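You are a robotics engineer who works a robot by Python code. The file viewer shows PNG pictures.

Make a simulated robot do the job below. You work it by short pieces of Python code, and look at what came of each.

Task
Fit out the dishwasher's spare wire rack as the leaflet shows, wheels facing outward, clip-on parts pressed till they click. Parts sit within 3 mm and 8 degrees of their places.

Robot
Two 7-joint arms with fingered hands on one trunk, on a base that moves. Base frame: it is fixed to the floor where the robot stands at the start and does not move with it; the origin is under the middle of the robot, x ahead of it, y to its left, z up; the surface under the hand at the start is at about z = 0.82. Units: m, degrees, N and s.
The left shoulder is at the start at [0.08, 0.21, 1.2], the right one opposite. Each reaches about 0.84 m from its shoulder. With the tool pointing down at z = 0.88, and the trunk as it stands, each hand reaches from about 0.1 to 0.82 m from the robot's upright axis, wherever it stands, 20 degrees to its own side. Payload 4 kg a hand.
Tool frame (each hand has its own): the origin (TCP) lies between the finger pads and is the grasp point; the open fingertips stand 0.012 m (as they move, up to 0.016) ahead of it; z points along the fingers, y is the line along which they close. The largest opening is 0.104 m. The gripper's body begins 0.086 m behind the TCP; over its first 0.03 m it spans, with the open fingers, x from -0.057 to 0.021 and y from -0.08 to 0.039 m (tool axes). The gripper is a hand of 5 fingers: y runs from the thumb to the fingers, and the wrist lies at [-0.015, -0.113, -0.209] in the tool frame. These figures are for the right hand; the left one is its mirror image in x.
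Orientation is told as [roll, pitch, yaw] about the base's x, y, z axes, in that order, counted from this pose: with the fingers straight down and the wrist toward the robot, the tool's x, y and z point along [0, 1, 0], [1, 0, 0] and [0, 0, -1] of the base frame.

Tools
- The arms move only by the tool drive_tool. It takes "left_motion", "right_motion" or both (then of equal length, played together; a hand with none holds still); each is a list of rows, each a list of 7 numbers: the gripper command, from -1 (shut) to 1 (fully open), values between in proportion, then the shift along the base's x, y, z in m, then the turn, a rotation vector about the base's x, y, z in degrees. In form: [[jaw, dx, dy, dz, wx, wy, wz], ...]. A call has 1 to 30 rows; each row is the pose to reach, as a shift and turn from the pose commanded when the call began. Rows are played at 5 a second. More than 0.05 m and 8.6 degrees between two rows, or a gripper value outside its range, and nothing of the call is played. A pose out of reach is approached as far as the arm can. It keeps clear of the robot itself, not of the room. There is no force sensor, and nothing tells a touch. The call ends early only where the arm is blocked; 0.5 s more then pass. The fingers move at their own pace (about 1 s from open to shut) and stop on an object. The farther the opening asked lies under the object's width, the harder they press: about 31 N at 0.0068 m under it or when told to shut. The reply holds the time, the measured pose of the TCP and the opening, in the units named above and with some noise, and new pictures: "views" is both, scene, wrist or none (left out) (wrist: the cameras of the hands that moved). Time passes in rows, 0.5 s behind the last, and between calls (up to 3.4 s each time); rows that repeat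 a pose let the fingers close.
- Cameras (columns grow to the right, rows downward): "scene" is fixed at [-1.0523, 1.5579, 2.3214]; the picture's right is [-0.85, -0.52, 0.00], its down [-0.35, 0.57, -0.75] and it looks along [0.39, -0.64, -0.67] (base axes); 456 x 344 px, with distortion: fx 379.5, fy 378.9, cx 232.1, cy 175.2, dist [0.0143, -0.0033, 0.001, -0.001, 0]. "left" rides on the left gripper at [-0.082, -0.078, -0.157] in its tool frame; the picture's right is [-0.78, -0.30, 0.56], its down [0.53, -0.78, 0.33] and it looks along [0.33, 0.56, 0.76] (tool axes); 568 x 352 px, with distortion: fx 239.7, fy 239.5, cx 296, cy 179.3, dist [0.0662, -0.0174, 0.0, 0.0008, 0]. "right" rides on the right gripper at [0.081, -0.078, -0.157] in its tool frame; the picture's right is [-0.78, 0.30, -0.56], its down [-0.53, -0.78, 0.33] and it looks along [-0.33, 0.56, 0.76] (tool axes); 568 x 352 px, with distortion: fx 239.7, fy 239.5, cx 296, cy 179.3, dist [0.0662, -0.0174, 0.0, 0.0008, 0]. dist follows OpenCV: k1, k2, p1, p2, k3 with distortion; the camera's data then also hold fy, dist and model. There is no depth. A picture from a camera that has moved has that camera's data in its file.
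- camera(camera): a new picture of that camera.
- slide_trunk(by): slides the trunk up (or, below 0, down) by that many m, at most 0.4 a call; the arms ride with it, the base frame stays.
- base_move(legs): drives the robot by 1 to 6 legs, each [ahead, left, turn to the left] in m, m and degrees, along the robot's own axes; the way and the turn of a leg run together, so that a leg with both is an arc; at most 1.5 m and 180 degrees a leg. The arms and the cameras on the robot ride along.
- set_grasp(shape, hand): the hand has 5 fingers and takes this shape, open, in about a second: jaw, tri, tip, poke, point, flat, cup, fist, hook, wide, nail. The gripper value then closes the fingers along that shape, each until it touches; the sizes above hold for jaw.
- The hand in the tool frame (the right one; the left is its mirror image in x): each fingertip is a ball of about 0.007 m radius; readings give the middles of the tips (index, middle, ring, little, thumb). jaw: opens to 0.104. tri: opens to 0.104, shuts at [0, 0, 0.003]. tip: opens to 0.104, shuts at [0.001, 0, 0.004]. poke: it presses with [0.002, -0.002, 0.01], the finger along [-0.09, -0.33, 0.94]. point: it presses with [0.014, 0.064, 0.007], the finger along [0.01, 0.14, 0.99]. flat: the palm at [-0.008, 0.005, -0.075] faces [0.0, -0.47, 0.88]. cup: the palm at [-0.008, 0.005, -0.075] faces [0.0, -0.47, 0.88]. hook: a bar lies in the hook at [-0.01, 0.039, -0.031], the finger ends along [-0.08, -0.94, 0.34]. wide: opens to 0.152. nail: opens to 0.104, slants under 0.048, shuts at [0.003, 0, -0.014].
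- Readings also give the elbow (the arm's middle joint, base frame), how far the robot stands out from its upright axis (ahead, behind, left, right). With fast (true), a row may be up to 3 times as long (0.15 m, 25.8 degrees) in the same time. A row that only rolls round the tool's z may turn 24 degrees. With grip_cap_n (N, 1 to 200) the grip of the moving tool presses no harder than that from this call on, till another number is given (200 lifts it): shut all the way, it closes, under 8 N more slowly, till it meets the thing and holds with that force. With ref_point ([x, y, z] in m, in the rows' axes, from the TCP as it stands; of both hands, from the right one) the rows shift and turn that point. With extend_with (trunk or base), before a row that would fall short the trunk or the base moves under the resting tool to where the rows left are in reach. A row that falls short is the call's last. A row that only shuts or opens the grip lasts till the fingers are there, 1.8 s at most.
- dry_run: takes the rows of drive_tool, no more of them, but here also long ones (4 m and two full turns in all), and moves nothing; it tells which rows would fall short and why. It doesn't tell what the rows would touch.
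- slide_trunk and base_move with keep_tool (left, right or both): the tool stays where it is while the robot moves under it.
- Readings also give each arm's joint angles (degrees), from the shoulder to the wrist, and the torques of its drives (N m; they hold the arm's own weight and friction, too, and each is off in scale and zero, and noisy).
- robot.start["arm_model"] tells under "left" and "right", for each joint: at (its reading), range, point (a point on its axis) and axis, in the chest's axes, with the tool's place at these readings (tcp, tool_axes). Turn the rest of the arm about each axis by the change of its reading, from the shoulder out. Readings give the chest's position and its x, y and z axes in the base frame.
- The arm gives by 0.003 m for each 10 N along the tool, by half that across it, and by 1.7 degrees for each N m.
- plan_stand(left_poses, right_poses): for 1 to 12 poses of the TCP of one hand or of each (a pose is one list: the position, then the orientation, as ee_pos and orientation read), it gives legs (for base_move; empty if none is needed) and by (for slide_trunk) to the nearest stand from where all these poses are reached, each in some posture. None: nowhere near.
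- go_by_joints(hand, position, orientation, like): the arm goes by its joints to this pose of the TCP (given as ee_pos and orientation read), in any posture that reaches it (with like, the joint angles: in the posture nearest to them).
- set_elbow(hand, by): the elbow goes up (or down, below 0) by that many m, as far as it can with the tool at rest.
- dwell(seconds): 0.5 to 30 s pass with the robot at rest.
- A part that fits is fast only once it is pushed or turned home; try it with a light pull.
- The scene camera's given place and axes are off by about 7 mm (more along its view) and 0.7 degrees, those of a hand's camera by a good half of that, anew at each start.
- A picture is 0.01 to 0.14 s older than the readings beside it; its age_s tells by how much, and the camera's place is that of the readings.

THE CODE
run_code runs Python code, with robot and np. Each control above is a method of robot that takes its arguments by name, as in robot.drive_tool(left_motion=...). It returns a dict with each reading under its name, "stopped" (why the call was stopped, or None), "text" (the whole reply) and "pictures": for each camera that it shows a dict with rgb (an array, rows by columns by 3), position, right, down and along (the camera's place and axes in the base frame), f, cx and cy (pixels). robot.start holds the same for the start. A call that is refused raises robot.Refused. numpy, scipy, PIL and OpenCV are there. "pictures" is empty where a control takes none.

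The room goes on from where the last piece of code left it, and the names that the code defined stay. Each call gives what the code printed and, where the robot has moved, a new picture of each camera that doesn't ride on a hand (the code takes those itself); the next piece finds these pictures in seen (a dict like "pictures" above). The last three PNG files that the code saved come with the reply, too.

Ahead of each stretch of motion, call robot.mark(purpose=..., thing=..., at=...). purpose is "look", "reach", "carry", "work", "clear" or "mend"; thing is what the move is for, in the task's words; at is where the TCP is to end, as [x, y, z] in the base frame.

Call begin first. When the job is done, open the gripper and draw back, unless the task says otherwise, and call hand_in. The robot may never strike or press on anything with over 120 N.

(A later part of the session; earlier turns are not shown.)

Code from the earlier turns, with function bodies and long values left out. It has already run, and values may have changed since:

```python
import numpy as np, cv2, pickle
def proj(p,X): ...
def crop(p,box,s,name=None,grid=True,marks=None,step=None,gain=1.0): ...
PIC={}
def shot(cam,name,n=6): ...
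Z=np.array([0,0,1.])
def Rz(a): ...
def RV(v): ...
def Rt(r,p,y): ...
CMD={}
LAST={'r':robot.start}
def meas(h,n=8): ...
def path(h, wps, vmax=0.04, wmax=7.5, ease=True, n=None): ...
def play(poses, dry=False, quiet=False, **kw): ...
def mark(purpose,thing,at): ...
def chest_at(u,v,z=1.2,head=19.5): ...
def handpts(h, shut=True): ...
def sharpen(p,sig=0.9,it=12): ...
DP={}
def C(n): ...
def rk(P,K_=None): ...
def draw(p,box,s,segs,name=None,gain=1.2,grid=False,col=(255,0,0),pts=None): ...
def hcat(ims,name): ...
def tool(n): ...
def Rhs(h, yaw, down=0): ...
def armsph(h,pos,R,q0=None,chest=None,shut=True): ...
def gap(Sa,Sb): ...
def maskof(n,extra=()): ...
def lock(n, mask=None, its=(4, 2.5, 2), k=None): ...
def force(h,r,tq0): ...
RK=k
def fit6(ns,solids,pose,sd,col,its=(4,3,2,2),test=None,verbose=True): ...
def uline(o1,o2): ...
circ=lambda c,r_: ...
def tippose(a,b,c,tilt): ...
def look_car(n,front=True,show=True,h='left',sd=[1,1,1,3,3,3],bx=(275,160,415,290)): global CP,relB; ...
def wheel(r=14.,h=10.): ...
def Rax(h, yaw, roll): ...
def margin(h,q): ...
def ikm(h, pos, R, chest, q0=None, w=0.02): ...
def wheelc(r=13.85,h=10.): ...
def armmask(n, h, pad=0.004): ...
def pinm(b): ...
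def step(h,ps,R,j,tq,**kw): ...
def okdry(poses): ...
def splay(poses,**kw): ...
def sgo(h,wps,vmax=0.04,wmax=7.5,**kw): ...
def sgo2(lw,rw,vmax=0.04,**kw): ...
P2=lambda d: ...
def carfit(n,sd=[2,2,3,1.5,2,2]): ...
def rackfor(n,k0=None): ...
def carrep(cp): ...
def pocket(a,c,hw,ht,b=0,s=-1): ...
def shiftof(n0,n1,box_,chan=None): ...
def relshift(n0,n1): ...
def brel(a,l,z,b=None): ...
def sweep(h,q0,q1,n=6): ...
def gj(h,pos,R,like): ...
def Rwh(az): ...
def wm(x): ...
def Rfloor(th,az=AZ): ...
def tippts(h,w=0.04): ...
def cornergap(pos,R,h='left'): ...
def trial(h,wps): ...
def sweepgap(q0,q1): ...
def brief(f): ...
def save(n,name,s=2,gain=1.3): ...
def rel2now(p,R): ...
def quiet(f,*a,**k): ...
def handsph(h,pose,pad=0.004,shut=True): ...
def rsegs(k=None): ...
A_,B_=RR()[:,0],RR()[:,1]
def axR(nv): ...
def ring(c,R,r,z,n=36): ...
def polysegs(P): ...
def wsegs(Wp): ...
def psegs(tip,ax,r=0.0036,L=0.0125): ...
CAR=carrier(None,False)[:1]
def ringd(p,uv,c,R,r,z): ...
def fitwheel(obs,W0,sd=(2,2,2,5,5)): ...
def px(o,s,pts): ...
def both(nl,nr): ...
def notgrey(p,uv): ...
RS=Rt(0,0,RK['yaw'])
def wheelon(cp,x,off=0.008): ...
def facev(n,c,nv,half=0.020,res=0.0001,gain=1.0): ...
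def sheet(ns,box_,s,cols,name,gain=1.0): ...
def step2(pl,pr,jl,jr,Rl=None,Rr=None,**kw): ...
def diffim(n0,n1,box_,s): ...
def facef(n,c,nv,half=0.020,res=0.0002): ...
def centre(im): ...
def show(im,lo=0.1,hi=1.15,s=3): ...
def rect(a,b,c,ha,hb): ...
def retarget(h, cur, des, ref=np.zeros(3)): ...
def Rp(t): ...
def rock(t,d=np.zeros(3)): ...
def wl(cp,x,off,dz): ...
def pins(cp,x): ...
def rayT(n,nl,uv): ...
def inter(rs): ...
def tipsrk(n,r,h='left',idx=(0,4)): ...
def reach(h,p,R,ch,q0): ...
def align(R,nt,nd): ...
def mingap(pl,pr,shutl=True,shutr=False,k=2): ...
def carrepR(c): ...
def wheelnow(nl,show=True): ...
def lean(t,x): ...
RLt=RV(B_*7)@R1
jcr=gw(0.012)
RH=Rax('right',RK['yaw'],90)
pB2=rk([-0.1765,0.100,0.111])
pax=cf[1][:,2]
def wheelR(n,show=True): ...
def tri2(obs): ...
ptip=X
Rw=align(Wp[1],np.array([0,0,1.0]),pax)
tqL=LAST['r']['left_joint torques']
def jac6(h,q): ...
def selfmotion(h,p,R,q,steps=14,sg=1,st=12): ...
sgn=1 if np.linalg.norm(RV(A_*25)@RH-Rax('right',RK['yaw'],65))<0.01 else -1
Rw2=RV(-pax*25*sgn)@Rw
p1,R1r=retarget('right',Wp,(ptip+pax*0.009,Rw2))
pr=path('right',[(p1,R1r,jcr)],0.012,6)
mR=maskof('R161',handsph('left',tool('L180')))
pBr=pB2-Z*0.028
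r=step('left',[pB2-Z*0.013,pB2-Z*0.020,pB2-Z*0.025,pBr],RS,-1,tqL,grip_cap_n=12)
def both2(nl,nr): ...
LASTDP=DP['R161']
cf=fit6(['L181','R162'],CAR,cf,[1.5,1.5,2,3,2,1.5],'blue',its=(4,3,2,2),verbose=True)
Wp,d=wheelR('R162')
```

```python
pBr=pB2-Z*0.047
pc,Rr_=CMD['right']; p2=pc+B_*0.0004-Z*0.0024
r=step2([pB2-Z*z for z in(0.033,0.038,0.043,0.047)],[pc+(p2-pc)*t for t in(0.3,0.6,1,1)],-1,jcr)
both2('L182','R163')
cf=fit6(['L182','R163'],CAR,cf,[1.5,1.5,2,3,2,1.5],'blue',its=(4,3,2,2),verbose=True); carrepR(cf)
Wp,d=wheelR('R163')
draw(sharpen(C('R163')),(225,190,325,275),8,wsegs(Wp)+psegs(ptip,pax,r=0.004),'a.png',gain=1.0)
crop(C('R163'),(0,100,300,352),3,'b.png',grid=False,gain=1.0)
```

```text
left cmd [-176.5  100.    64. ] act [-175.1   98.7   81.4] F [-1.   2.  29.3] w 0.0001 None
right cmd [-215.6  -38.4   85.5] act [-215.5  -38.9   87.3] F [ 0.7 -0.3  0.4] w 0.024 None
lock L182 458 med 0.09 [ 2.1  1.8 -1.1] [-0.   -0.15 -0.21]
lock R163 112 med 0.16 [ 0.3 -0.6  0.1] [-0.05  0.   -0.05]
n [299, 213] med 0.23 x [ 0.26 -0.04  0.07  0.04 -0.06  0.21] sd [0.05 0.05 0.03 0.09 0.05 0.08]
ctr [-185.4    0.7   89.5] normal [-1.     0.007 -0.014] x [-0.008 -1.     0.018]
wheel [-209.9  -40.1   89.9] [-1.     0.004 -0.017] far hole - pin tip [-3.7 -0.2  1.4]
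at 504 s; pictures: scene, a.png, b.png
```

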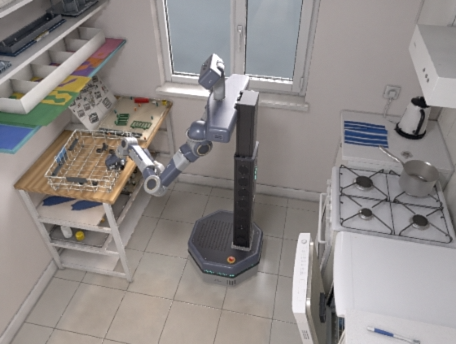

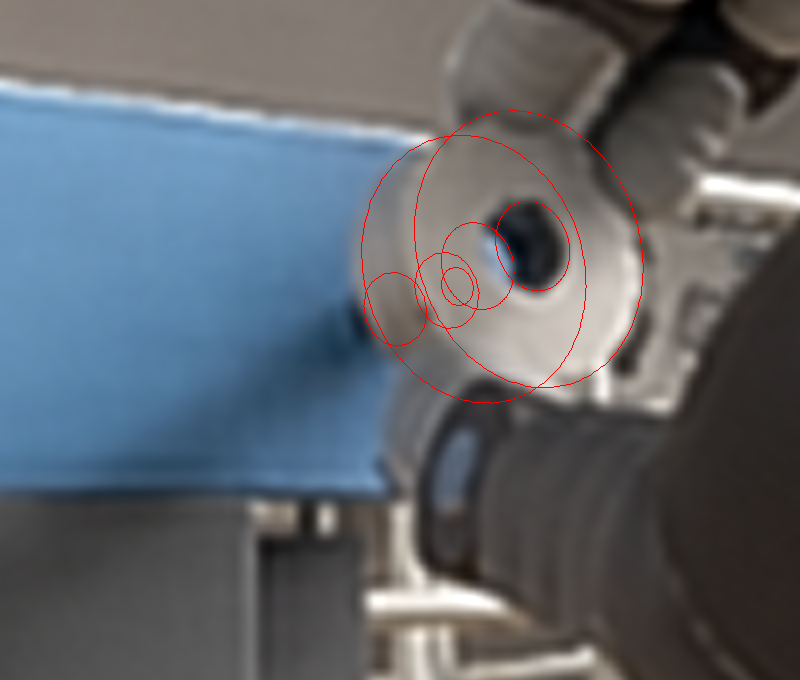

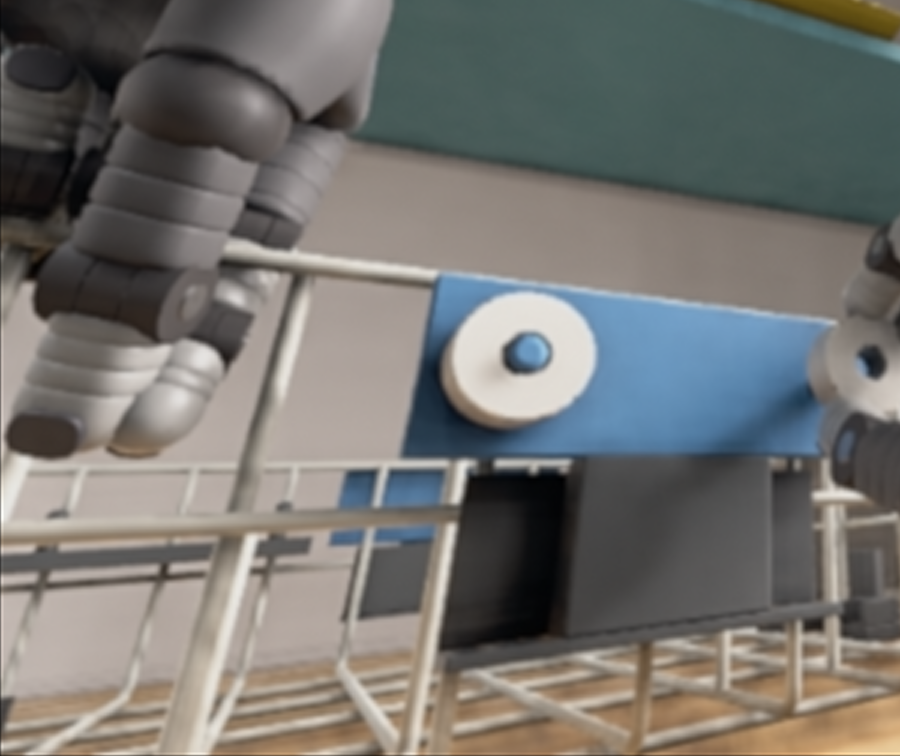

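```python
pc=CMD['right'][0].copy(); p3=pc-Z*0.0013; tqR=LAST['r']['right_joint torques']; ax=-pax
mark('work','wheel',p3+ax*0.018)
names_=[]
def probe(n):
    shot('right',n); DP[n]=DP['R163'].copy(); mR=maskof(n,handsph('left',CMD['left'])); mR[200:,330:]=1
    quiet(lock,n,mR,its=(3,2,2)); wheelR(n); names_.append(n)
r=step('right',[p3+ax*0.002,p3+ax*0.005,p3+ax*0.008],Rr_,jcr,tqR); probe('R164')
if np.linalg.norm(force('right',r,tqR))<4:
    r=step('right',[p3+ax*0.0105,p3+ax*0.013],Rr_,jcr,tqR); probe('R165')
    r=step('right',[p3+ax*0.016],Rr_,jcr,tqR); probe('R166')
hcat([crop(sharpen(C(n)),(255,195,320,255),8,None,grid=False,gain=1.0) for n in names_],'a.png')
```

```text
cmd [-207.6  -38.4   84.3] act [-209.3  -38.6   85.7] F [ 0.3 -0.   1.2] w 0.0238 0.0001 None
wheel [-200.8  -41.2   87.2] [-1.     0.003 -0.016] far hole - pin tip [ 5.3 -1.2 -1.3]
cmd [-202.6  -38.4   84.4] act [-203.8  -39.6   85.4] F [-0.7  0.4  0.1] w 0.0233 0.0001 None
wheel [-195.4  -40.2   87.6] [-1.     0.005 -0.015] far hole - pin tip [10.8 -0.3 -0.9]
cmd [-199.6  -38.4   84.4] act [-199.4  -40.    85.1] F [-3.9 -0.1 -0.4] w 0.0232 0.0001 None
wheel [-193.3  -40.2   87.3] [-1.     0.005 -0.017] far hole - pin tip [12.9 -0.3 -1.1]
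at 514 s; pictures: scene, a.png
```

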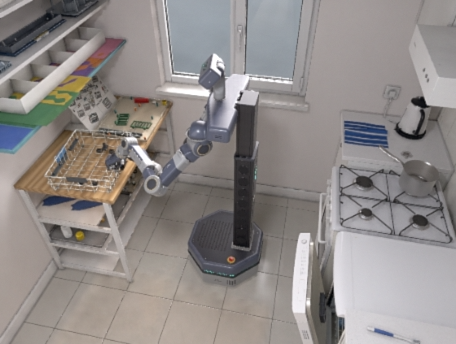

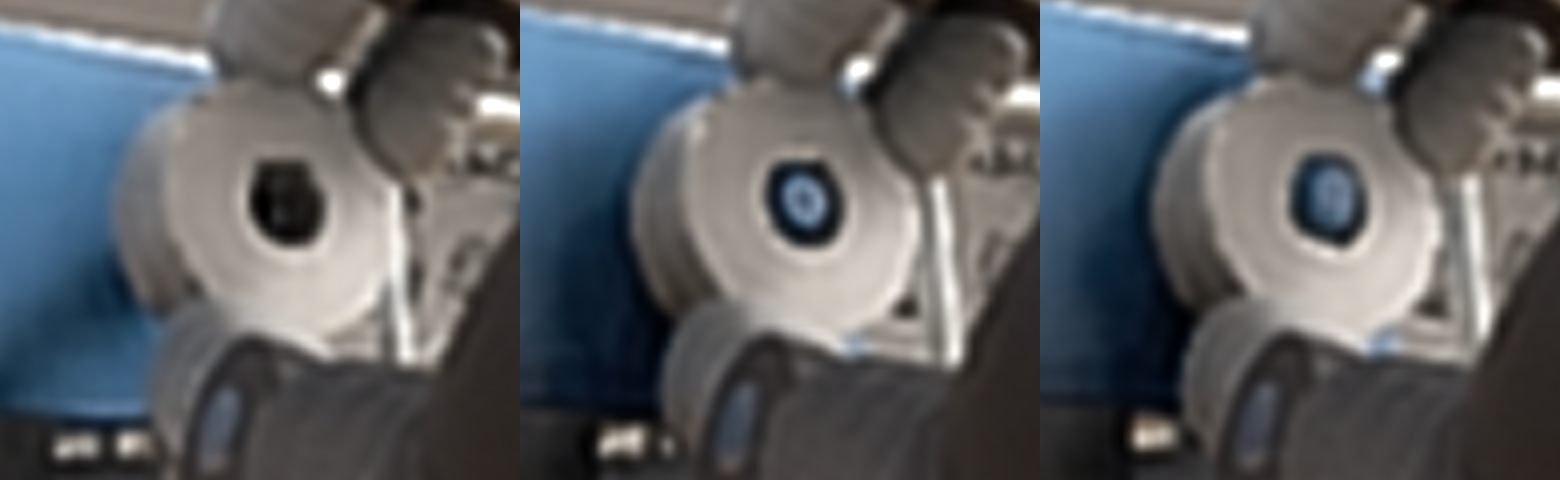

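```python
import time, inspect
brief(probe)
brief(step)
brief(force)
brief(step2)
```

```text
probe : shot 'right' n call2 DP 'R163' [] copy|self call0 DP n =>; maskof n handsph 'left' CMD 'left' [] call2 call2 =>mR; 1 mR 200 None build_sl 330 None build_sl build_tu =>; quiet lock n, mR (3, 2, 2) ('its',) call4 wheelR n call1 names_ append|self n call1 return_c

step : play h, ps get_iter p swap build_li swap get_iter for_iter =>p, p; R, j build_tu list_app jump_bac swap =>p; build_ma build_tu 'quiet' True build_ma kw dict_mer call1 =>r; meas h 4 call2 =>m; print 'cmd' rkinv ps -1 [] call1 1000.0 * round|self 1 call1 'act' rkinv m 0 [] call1 1000.0 * round|self 1 call1 'F' force h, r tq call3 Rz RK 'yaw' [] call1 @ round|self 1 call1 'w' r, h '_grip_width' + [] r 'left_grip_width' [] r 'stopped' [] call10 r RET swap swap =>p; reraise

force : jac h, r h '_joint angles' + [] call2 =>J; np array|self r, h '_joint torques' + [] call1 np array|self tq0 call1 - =>d; np array|self build_li (1, 1, 1, 1.3, 3, 3, 3) list_ext call1 =>w; Tb np linalg lstsq|self J T w None None build_sl None build_tu [] * d, w * None ('rcond',) call3 0 [] unary_ne call1 round|self 1 call1 RET

step2 : Rl pop_jump CMD 'left' [] 1 [] jump_for Rl =>Rl, Rr; pop_jump CMD 'right' [] 1 [] jump_for Rr =>Rr; <code object <lambda> at  make_fun =>f; play enumerate pl call1 get_iter i p swap build_li swap get_iter for_iter unpack_s =>i, p; p, f Rl, i call2 jl build_tu list_app jump_bac swap =>p; =>i; enumerate pr call1 get_iter i p swap build_li swap get_iter for_iter unpack_s =>i, p; p, f Rr, i call2 jr build_tu list_app jump_bac swap =>p; =>i; ('left', 'right') build_co build_tu 'quiet' True build_ma kw dict_mer call1 =>r; 'left' tqL build_tu 'right' tqR build_tu build_tu get_iter for_iter unpack_s =>h, tq;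 print h 'cmd' rkinv CMD h [] 0 [] call1 1000.0 * round|self 1 call1 'act' rkinv meas h 4 call2 0 [] call1 1000.0 * round|self 1 call1 'F' force h, r tq call3 Rz RK 'yaw' [] call1 @ round|self 1 call1 'w' r, h '_grip_width' + [] r 'stopped' [] call10 jump_bac r RET swap swap =>p; =>i; reraise swap swap =>p; =>i; reraise
at 514 s; pictures: none, as the robot has not moved
```

```python
probe('R167')
shot('left','L183')
save('R167','a.png',2); save('L183','b.png',2)
print(rk(CMD['right'][0]), rk(CMD['left'][0]))
```

```text
wheel [-193.4  -40.2   87.2] [-1.     0.005 -0.017] far hole - pin tip [12.8 -0.3 -1.3]
[0.70217296 1.04971052 1.72523302] [0.60534277 1.15131301 1.70482519]
at 519 s; pictures: a.png, b.png
```

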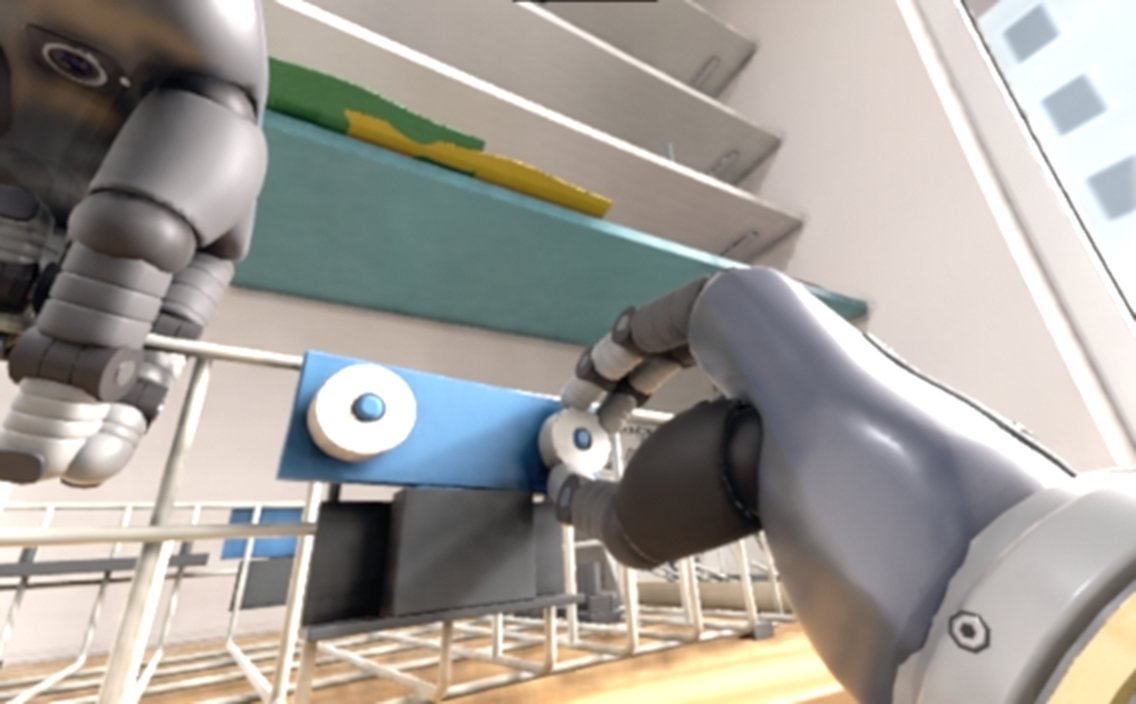

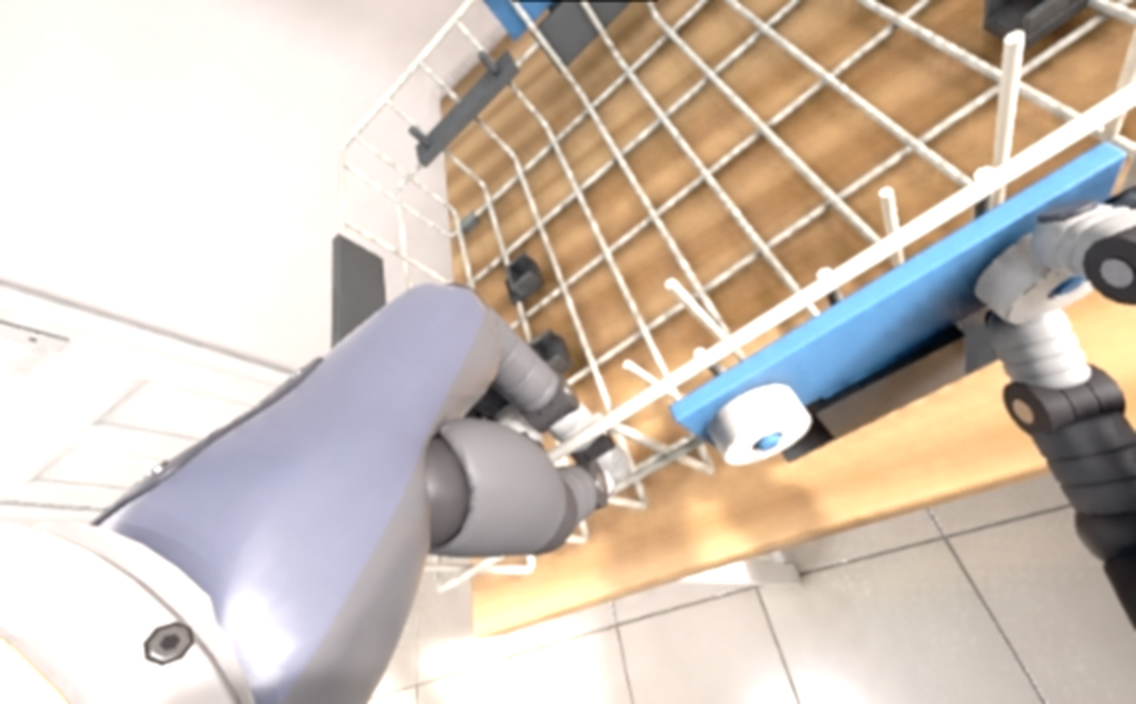

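```python
mark('work','front right wheel: press till it clicks',p3+ax*0.019)
r=step('right',[p3+ax*0.0175,p3+ax*0.019,p3+ax*0.019],Rr_,jcr,tqR)
probe('R168')
r=step('right',[p3+ax*0.0205,p3+ax*0.022,p3+ax*0.0235,p3+ax*0.0235],Rr_,jcr,tqR)
probe('R169')
ims=[crop(n,(250,180,330,260),6,grid=False) for n in ['R167','R168','R169']] if False else None
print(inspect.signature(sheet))
sheet(['R167','R168','R169'],(250,180,330,260),5,3,'a.png')
```

```text
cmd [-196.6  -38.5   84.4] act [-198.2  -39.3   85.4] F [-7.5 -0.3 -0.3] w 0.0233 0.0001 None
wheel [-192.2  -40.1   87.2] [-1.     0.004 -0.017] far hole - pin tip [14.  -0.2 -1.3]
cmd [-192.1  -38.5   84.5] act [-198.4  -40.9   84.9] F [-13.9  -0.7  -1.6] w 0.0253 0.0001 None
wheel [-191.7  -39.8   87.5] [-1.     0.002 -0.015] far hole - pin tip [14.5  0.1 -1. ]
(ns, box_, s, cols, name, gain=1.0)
at 525 s; pictures: scene, a.png
```

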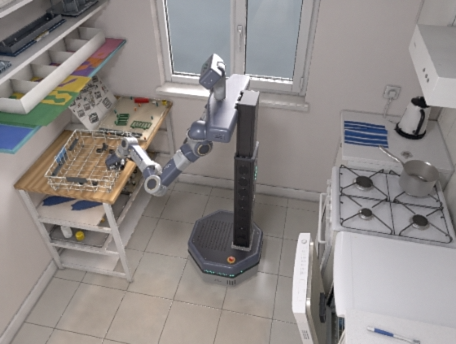

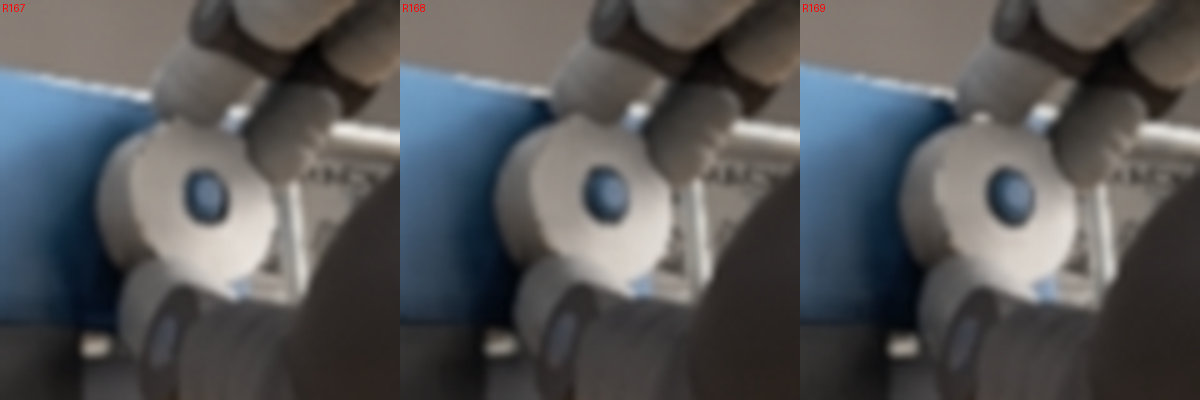

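```python
mark('work','front right wheel: light pull test',p3+ax*0.011)
r=step('right',[p3+ax*0.019,p3+ax*0.015,p3+ax*0.015],Rr_,jcr,tqR)
probe('R170')
r=step('right',[p3+ax*0.013,p3+ax*0.011,p3+ax*0.011],Rr_,jcr,tqR)
probe('R171')
sheet(['R169','R170','R171'],(250,180,330,260),5,3,'a.png')
```

```text
cmd [-200.6  -38.4   84.4] act [-201.7  -39.4   85.6] F [-0.  -0.2  1.4] w 0.025 0.0001 None
wheel [-193.5  -39.7   87.7] [-1.     0.005 -0.017] far hole - pin tip [12.7  0.2 -0.8]
cmd [-204.6  -38.4   84.3] act [-203.2  -39.1   85.4] F [ 1.9 -0.5  1.9] w 0.0235 0.0001 None
wheel [-195.5  -39.9   87.3] [-1.     0.006 -0.015] far hole - pin tip [10.7 -0.  -1.2]
at 531 s; pictures: scene, a.png
```

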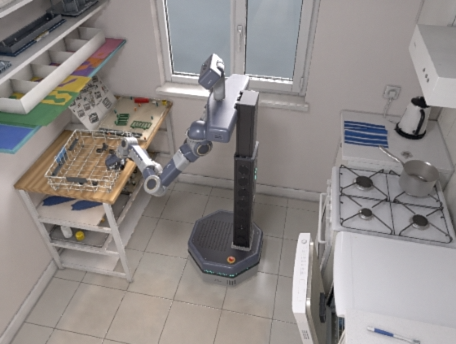

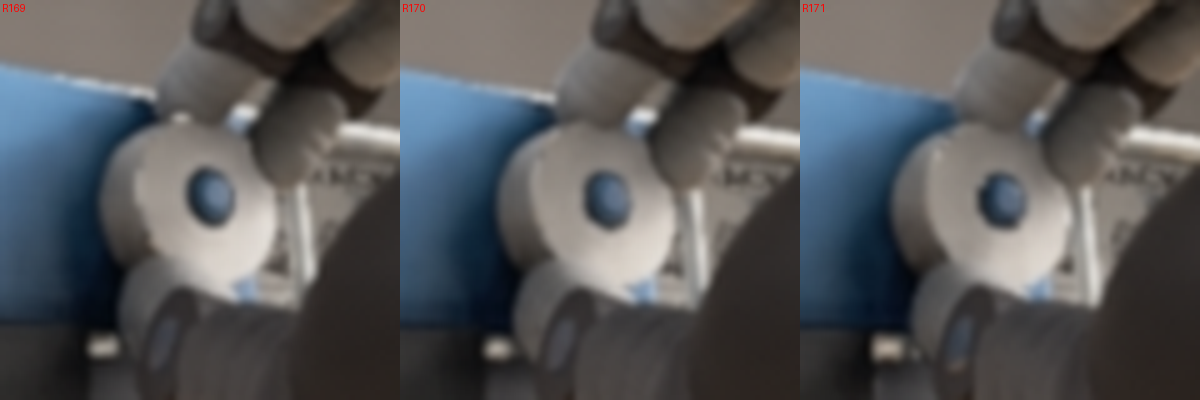

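```python
r=step('right',[p3+ax*0.0085,p3+ax*0.0085],Rr_,jcr,tqR)
probe('R172')
sheet(['R170','R171','R172'],(250,180,330,260),5,3,'a.png')
shot('left','L184')
sheet(['L183','L184'],(440,60,568,200),4,2,'b.png')
```

```text
cmd [-207.1  -38.4   84.3] act [-204.   -39.6   85.2] F [ 5.  -0.5  2.5] w 0.0229 0.0001 None
wheel [-196.1  -40.8   86.9] [-1.     0.003 -0.014] far hole - pin tip [10.  -0.9 -1.6]
at 537 s; pictures: scene, a.png, b.png
```

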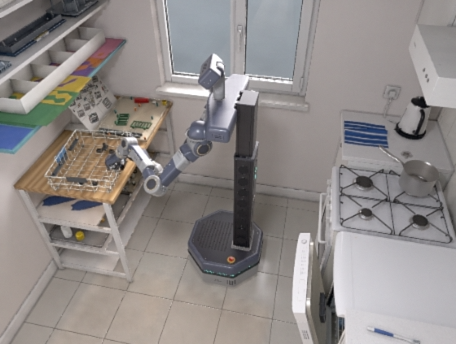

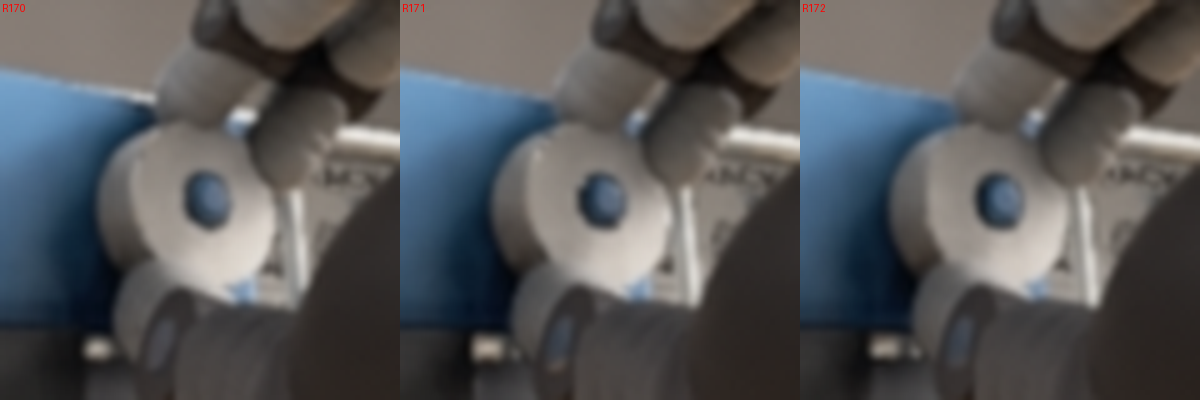

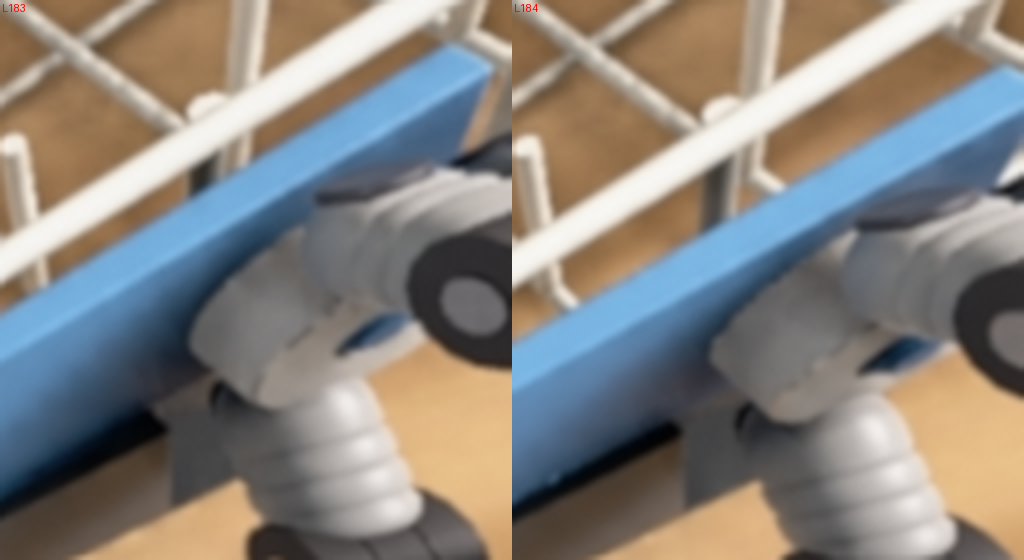

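```python
print([n for n in C if n.startswith('R16')])
sheet(['R163','R164','R165','R166','R167','R168','R169','R170','R171','R172'],(266,198,312,244),6,5,'a.png',gain=1.2)
sheet(['L180','L181','L182','L183','L184'],(480,100,560,180),4,3,'b.png')
```

```text
Traceback (most recent call last):
  File "code308", line 1, in <module>
    print([n for n in C if n.startswith('R16')])
                      ^
TypeError: 'function' object is not iterable
at 537 s; pictures: none, as the robot has not moved
```

```python
brief(C); brief(shot)
print(names_[-12:])
```

```text
C : isinstance n str call2 to_bool pop_jump PIC n [] jump_for n =>p; adj p MOUNT p 'cam' [] [] isinstance n str call2 to_bool pop_jump DP get|self n call1 call3 RET None call3 RET

shot : range n call1 get_iter i swap build_li swap get_iter for_iter =>i; robot camera|self cam ('camera',) call1 list_app jump_bac =>ps; =>i; ps get_iter r swap build_li swap get_iter for_iter =>r, r; 'pictures' [] cam [] list_app jump_bac =>pp; =>r; dict pp -1 [] call1 =>p; np mean|self pp get_iter q swap build_li swap get_iter for_iter =>q, q; 'rgb' [] astype|self np float32 call1 list_app jump_bac swap =>q; 0 call2 p 'rgb' =>; ('position', 'right', 'do get_iter for_iter =>k; np mean|self pp get_iter q swap build_li swap get_iter for_iter =>q, q; k [] list_app jump_bac swap =>q; 0 call2 p, k =>; jump_bac cam, p 'cam' =>; ('left_ee_pos', 'left_ori get_iter for_iter =>k; k, ps -1 [] contains pop_jump jump_bac np mean|self ps get_iter r swap build_li swap get_iter for_iter =>r, r; k [] list_app jump_bac swap =>r; 0 call2 p, k =>; jump_bac p PIC name =>; p RET swap swap =>i; reraise swap swap =>r; reraise swap swap =>q; reraise swap swap =>q; reraise swap swap =>r; reraise

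['R164', 'R165', 'R166', 'R167', 'R168', 'R169', 'R170', 'R171', 'R172']
at 537 s; pictures: none, as the robot has not moved
```

```python
sheet(['R163','R164','R165','R166','R167','R168','R169','R170','R171','R172'],(266,198,312,244),6,5,'a.png',gain=1.2)
sheet([n for n in ['L179','L180','L181','L182','L183','L184'] if n in PIC],(480,100,560,180),4,3,'b.png')
```

```text
at 537 s; pictures: a.png, b.png
```

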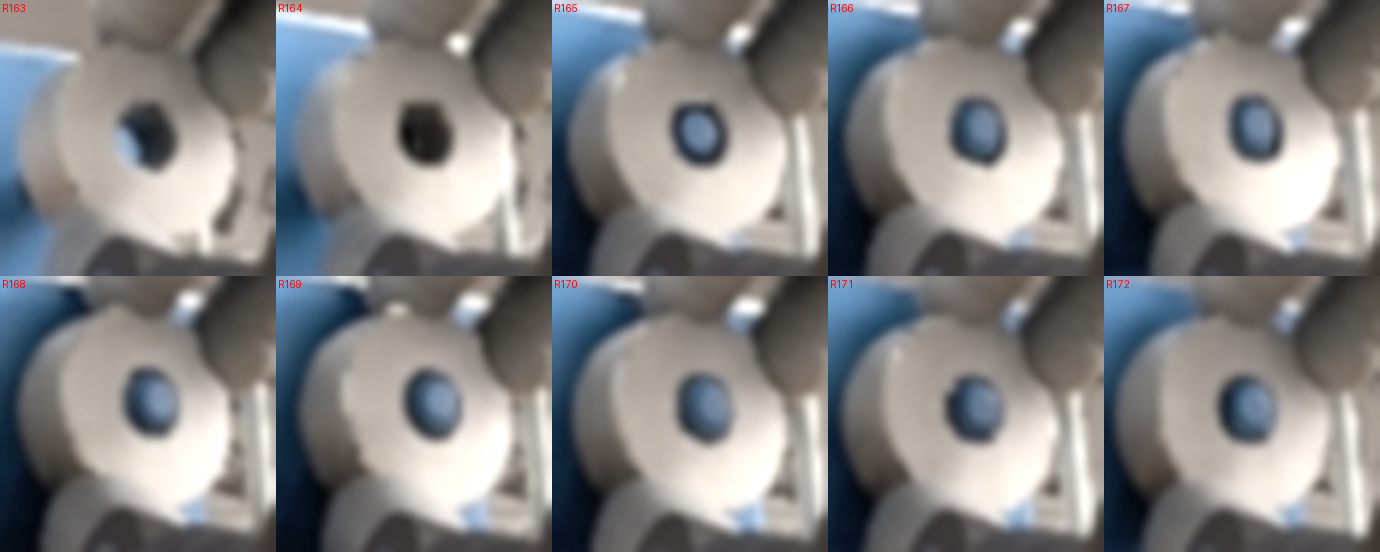

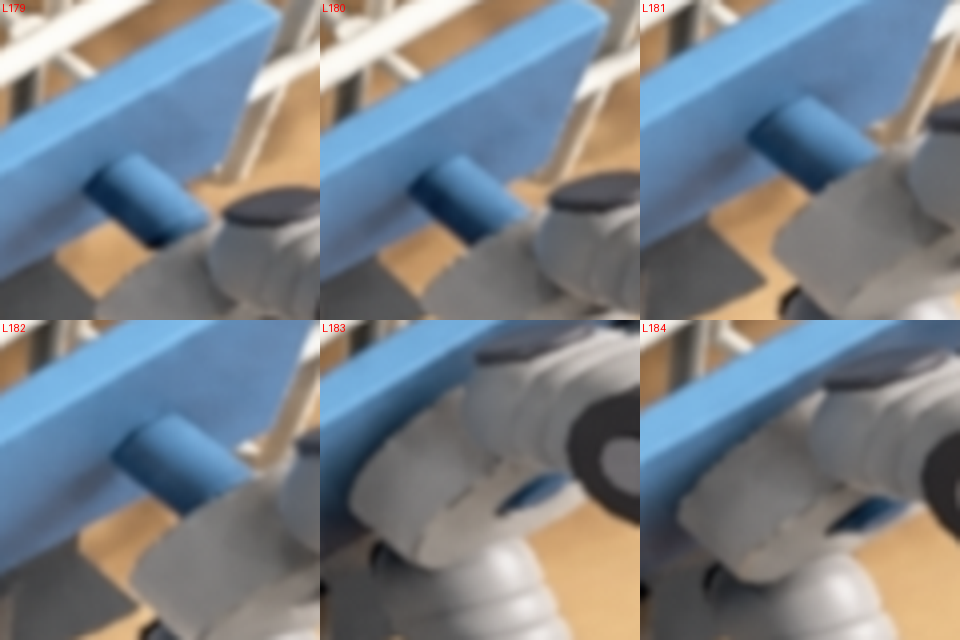

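```python
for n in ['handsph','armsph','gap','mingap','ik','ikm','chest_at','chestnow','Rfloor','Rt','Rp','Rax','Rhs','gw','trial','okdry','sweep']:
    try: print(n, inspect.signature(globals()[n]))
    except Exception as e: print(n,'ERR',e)
for f in [handsph,Rfloor,Rt,Rp,Rax,Rhs]: brief(f)
```

```text
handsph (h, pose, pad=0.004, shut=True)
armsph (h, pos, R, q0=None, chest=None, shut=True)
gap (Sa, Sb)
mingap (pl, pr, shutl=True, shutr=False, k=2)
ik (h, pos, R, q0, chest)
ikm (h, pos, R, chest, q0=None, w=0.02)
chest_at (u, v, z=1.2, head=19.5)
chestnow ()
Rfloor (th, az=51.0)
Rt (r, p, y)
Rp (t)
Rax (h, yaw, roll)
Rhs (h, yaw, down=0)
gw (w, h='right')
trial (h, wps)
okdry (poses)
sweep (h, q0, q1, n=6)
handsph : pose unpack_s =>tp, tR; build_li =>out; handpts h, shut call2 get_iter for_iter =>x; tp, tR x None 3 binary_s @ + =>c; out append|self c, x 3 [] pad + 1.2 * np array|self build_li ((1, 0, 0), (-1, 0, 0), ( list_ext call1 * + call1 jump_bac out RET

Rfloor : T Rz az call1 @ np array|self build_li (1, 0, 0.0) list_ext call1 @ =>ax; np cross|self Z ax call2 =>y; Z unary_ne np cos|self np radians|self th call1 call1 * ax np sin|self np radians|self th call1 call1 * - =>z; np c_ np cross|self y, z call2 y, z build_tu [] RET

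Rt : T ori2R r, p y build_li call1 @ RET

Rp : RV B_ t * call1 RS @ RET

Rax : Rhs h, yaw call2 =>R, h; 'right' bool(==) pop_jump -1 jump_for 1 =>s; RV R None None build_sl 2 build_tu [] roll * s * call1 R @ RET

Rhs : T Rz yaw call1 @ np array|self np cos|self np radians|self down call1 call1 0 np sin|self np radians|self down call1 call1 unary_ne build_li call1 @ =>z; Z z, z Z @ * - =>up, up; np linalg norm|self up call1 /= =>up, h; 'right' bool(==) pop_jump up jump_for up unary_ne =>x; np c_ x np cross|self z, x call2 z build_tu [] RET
at 537 s; pictures: none, as the robot has not moved
```

```python
for f in [armsph,gap,mingap,ikm,chest_at]: brief(f)
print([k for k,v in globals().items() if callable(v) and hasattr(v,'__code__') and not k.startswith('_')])
```

```text
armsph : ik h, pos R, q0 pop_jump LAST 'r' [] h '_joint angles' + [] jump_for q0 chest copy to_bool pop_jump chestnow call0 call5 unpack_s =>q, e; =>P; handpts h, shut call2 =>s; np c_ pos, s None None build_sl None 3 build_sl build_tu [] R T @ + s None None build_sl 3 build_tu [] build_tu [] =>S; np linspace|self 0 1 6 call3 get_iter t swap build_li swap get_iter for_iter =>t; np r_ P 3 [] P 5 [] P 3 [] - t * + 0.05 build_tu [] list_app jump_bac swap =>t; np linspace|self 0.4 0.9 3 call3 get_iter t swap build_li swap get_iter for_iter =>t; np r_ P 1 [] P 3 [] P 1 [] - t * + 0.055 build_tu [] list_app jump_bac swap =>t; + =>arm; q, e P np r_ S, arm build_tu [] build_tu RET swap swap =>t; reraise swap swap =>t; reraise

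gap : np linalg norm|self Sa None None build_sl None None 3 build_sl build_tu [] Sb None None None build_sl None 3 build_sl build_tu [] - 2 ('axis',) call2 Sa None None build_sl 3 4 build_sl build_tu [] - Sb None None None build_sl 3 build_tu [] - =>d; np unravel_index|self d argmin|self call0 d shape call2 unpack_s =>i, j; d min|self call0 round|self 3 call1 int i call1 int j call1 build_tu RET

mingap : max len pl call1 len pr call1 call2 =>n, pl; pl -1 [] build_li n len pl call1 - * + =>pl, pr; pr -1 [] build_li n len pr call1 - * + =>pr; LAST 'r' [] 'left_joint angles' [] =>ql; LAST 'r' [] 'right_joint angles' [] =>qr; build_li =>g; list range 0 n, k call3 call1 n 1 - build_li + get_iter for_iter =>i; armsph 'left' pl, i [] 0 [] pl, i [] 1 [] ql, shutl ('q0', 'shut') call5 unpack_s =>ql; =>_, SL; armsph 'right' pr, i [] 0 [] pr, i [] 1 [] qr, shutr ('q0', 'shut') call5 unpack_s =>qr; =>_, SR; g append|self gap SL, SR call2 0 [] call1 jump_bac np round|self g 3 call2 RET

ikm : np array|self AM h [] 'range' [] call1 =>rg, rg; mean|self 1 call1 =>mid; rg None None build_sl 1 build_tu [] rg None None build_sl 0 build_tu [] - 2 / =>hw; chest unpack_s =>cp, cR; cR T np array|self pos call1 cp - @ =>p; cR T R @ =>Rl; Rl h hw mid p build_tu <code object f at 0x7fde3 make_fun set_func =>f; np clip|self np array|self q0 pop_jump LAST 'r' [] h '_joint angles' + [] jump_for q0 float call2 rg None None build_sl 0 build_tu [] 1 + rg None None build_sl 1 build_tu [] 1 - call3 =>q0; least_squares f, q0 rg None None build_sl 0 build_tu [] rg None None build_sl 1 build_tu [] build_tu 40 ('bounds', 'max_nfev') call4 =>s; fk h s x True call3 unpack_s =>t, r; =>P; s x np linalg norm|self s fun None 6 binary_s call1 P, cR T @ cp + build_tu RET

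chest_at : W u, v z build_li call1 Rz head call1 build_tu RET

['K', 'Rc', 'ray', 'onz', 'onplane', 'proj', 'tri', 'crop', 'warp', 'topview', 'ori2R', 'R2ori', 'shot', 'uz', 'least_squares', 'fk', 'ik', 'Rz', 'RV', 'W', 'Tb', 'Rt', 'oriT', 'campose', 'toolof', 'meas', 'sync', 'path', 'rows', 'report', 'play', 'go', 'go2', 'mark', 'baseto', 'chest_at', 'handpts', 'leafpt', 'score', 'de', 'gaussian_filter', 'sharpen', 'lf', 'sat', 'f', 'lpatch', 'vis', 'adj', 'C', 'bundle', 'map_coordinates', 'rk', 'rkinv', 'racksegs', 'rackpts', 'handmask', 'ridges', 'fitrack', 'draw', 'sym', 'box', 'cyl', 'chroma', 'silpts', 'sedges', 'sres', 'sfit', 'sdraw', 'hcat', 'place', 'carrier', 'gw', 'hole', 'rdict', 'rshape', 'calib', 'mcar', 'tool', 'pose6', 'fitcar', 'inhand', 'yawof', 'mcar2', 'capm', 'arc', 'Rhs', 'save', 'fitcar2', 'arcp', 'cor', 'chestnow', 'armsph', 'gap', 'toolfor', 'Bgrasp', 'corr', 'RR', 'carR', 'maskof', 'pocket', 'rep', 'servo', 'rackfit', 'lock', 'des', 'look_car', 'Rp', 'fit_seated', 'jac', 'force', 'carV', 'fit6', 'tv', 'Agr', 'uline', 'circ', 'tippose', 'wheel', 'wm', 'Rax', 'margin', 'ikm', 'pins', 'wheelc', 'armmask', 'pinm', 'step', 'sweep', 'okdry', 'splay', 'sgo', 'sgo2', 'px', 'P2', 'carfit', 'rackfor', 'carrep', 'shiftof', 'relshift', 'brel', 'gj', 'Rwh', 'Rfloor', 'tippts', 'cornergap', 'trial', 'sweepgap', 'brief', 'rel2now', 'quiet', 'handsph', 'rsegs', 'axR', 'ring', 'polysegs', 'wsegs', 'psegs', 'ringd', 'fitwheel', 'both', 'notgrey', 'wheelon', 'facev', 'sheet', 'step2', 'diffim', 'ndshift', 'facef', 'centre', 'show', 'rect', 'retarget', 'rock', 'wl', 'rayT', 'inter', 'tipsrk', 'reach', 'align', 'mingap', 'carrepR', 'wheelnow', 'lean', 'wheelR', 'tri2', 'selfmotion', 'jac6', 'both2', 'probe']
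at 537 s; pictures: none, as the robot has not moved
```

```python
np.set_printoptions(suppress=True,linewidth=200)
print((np.array(handpts('right',True))*1000).round(0).astype(int).tolist())
print((np.array(handpts('right',False))*1000).round(0).astype(int).tolist())
Mr=np.c_[A_,B_,Z]
print('RLt',(Mr.T@RLt).round(2).tolist())
print('RS',(Mr.T@RS).round(2).tolist())
print('Rp(-18)',(Mr.T@Rp(-18)).round(2).tolist())
print(RK)
r=LAST['r']; print({k:v for k,v in r.items() if k not in('text','pictures')})
```

```text
[[81, -78, -157, 28], [-15, -113, -209, 55], [-15, -71, -153, 42], [-15, -30, -110, 40], [-15, 0, -85, 42], [8, 40, -60, 14], [8, 35, -25, 12], [8, 8, 4, 9], [-11, 40, -60, 14], [-11, 35, -25, 12], [-11, 8, 4, 9], [-28, 40, -60, 14], [-28, 35, -25, 12], [-28, 8, 4, 9], [-45, 40, -60, 14], [-45, 35, -25, 12], [-45, 8, 4, 9], [5, -40, -70, 20], [0, -30, -35, 13], [0, -8, 3, 9]]
[[81, -78, -157, 28], [-15, -113, -209, 55], [-15, -71, -153, 42], [-15, -30, -110, 40], [-15, 0, -85, 42], [8, 40, -60, 14], [8, 62, -30, 12], [8, 60, 4, 9], [-11, 40, -60, 14], [-11, 62, -30, 12], [-11, 60, 4, 9], [-28, 40, -60, 14], [-28, 62, -30, 12], [-28, 60, 4, 9], [-45, 40, -60, 14], [-45, 62, -30, 12], [-45, 60, 4, 9], [5, -40, -70, 20], [0, -55, -35, 13], [0, -60, 3, 9]]
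RLt [[1.0, 0.02, 0.0], [0.02, -0.97, -0.26], [-0.0, 0.26, -0.97]]
RS [[-0.0, 1.0, 0.0], [1.0, -0.0, 0.0], [0.0, 0.0, -1.0]]
Rp(-18) [[-0.0, 0.95, 0.31], [1.0, -0.0, 0.0], [0.0, 0.31, -0.95]]
{'u': 0.6845049886325086, 'v': 0.3122839450118497, 'z': np.float64(0.8204125969646323), 'yaw': 7.045250250715212, 'pa': np.float64(0.0751612886420104), 'pb': np.float64(0.03992637904219625), 'z1': 0.009085207495969392, 'z2': np.float64(0.005345805147070221), 'A': np.float64(0.1764949821890699), 'B': np.float64(0.21804942021989154), 'H': np.float64(0.11179589295551888), 'A2': np.float64(0.17623924222416887), 'B2': np.float64(0.21782713788566302), 'H2': np.float64(0.05968478335596979), 'Av': np.float64(0.1736817782418502), 'Bv': np.float64(0.21492797100663294), 'at': np.float64(-0.12869386055721702), 'hT': 0.094, 'hS': 0.064}
{'stopped': None, 'time_s': 533.0, 'left_ee_pos': [0.3431, 0.5334, 0.9027], 'left_orientation': [0.1, -1.2, 26.3], 'left_grip_width': 0.0001, 'left_shape': 'tip', 'left_fingertips': [[-0.0017, -0.001, 0.0038], [0.0086, -0.0043, -0.0576], [0.0253, -0.0063, -0.056], [0.0372, -0.0084, -0.0626], [0.0061, -0.003, 0.0016]], 'left_joint angles': [37.3, 56.2, -72.1, 86.8, 26.5, -76.3, 46.9], 'left_joint torques': [-2.54, 2.42, -2.57, -4.15, 1.72, -1.69, 0.0], 'left_elbow': [-0.035, 0.6139, 1.0305], 'right_ee_pos': [0.3773, 0.3956, 0.9052], 'right_orientation': [93.0, -65.0, -68.0], 'right_grip_width': 0.0229, 'right_shape': 'tri', 'right_fingertips': [[0.008, 0.02, 0.0035], [-0.0083, 0.0191, 0.0034], [-0.0245, -0.0045, -0.0665], [-0.0374, -0.0056, -0.0699], [0.0018, -0.0159, 0.0024]], 'right_joint angles': [-60.2, 50.8, 124.1, 31.2, 111.2, -88.6, -168.6], 'right_joint torques': [-0.52, 12.09, -2.56, 0.05, -0.38, -1.01, 0.21], 'right_elbow': [0.0128, 0.2389, 1.0212], "right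 joints allow a turn about the tool's z of": [170.0, -10.0], 'trunk travel left (down, up)': [-0.577, 0.263], 'robot x, y, heading': [-0.1623, 0.1709, 19.6], 'stands out': [0.636, 0.27, 0.452, 0.3], 'chest position': [-0.1603, 0.1699, 1.2026], 'chest axes': [[0.943, 0.3328, 0.0001], [-0.3328, 0.943, -0.0003], [-0.0002, 0.0003, 1.0]]}
at 537 s; pictures: none, as the robot has not moved
```

```python
from PIL import Image, ImageDraw
def fmodel(h,shape,w):
    y=w*500+7
    def fin(x,dz=0,y=y): return [(x,y,4+dz,7),(x+.5,y+11,-13+dz,8),(x+1,y+19,-36+dz*.7,9.5),(x*1.05+1,30,-78,12)]
    ch=[[(1,-y,2,7),(0,-y-9,-20,8.5),(2,-y-14,-40,13),(5,-36,-75,18)]]
    cm=[(-9,30,-75,11),(-9,23,-27,9),(-9,0,-36,8),(-8.6,-4.3,-57.6,7)]
    cr=[(-27,28,-75,11),(-24,14,-30,9),(-24,-9,-36,8),(-25.3,-6.3,-56,7)]
    cl=[(-45,22,-80,11),(-41,7,-45,9),(-39,-12,-48,8),(-37.2,-8.4,-62.6,7)]
    if shape=='jaw': ch+=[fin(6),fin(-11),fin(-28,-4),fin(-43,-18)]
    elif shape=='tri': ch+=[fin(8),fin(-8.3),cr,cl]
    else: ch+=[[(1.5,)+fin(6)[0][1:],(4,)+fin(6)[1][1:]]+fin(6)[2:],cm,cr,cl]
    S=[]
    for c in ch:
        c=np.array(c,float)
        for i in range(len(c)-1):
            for t in (0,.33,.67): S.append(c[i]+(c[i+1]-c[i])*t)
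        S.append(c[-1])
    for x in (0,-18,-36):
        S+= [np.array([x,8,-95,22.]),np.array([x,-18,-115,24.]),np.array([x*.8,-45,-135,26.])]
    S+=[np.array(q,float) for q in [(81,-78,-157,26),(45,-80,-165,22),(-15,-113,-209,50),(-15,-80,-170,40)]]
    S=np.array(S)/1000
    if h=='left': S[:,0]*=-1
    return S
def hS(h,pos,R,shape,w):
    s=fmodel(h,shape,w); return np.c_[pos+s[:,:3]@R.T,s[:,3]]
def drawS(n,S,name,s=2):
    p=C(n); im=Image.fromarray(np.clip(PIC[n]['rgb']*1.2,0,255).astype(np.uint8)).resize((568*s,352*s),Image.BICUBIC); d=ImageDraw.Draw(im)
    for x in S:
        v=x[:3]-p['position']; z=v@p['along']
        if z<0.04: continue
        q=np.ravel(proj(p,x[:3])); rr=x[3]*239.7/z
        d.ellipse([(q[0]+.5-rr)*s,(q[1]+.5-rr)*s,(q[0]+.5+rr)*s,(q[1]+.5+rr)*s],outline=(255,0,0))
    im.save(name)
mr=meas('right',4); ml=meas('left',4)
SR=hS('right',mr[0],mr[1],'tri',0.023); SL=hS('left',ml[0],ml[1],'tip',-0.008)
drawS('R172',np.r_[SR[:50],SL[:50]],'a.png'); drawS('L184',np.r_[SR[:50],SL[:50]],'b.png')
```

```text
at 540 s; pictures: a.png, b.png
```

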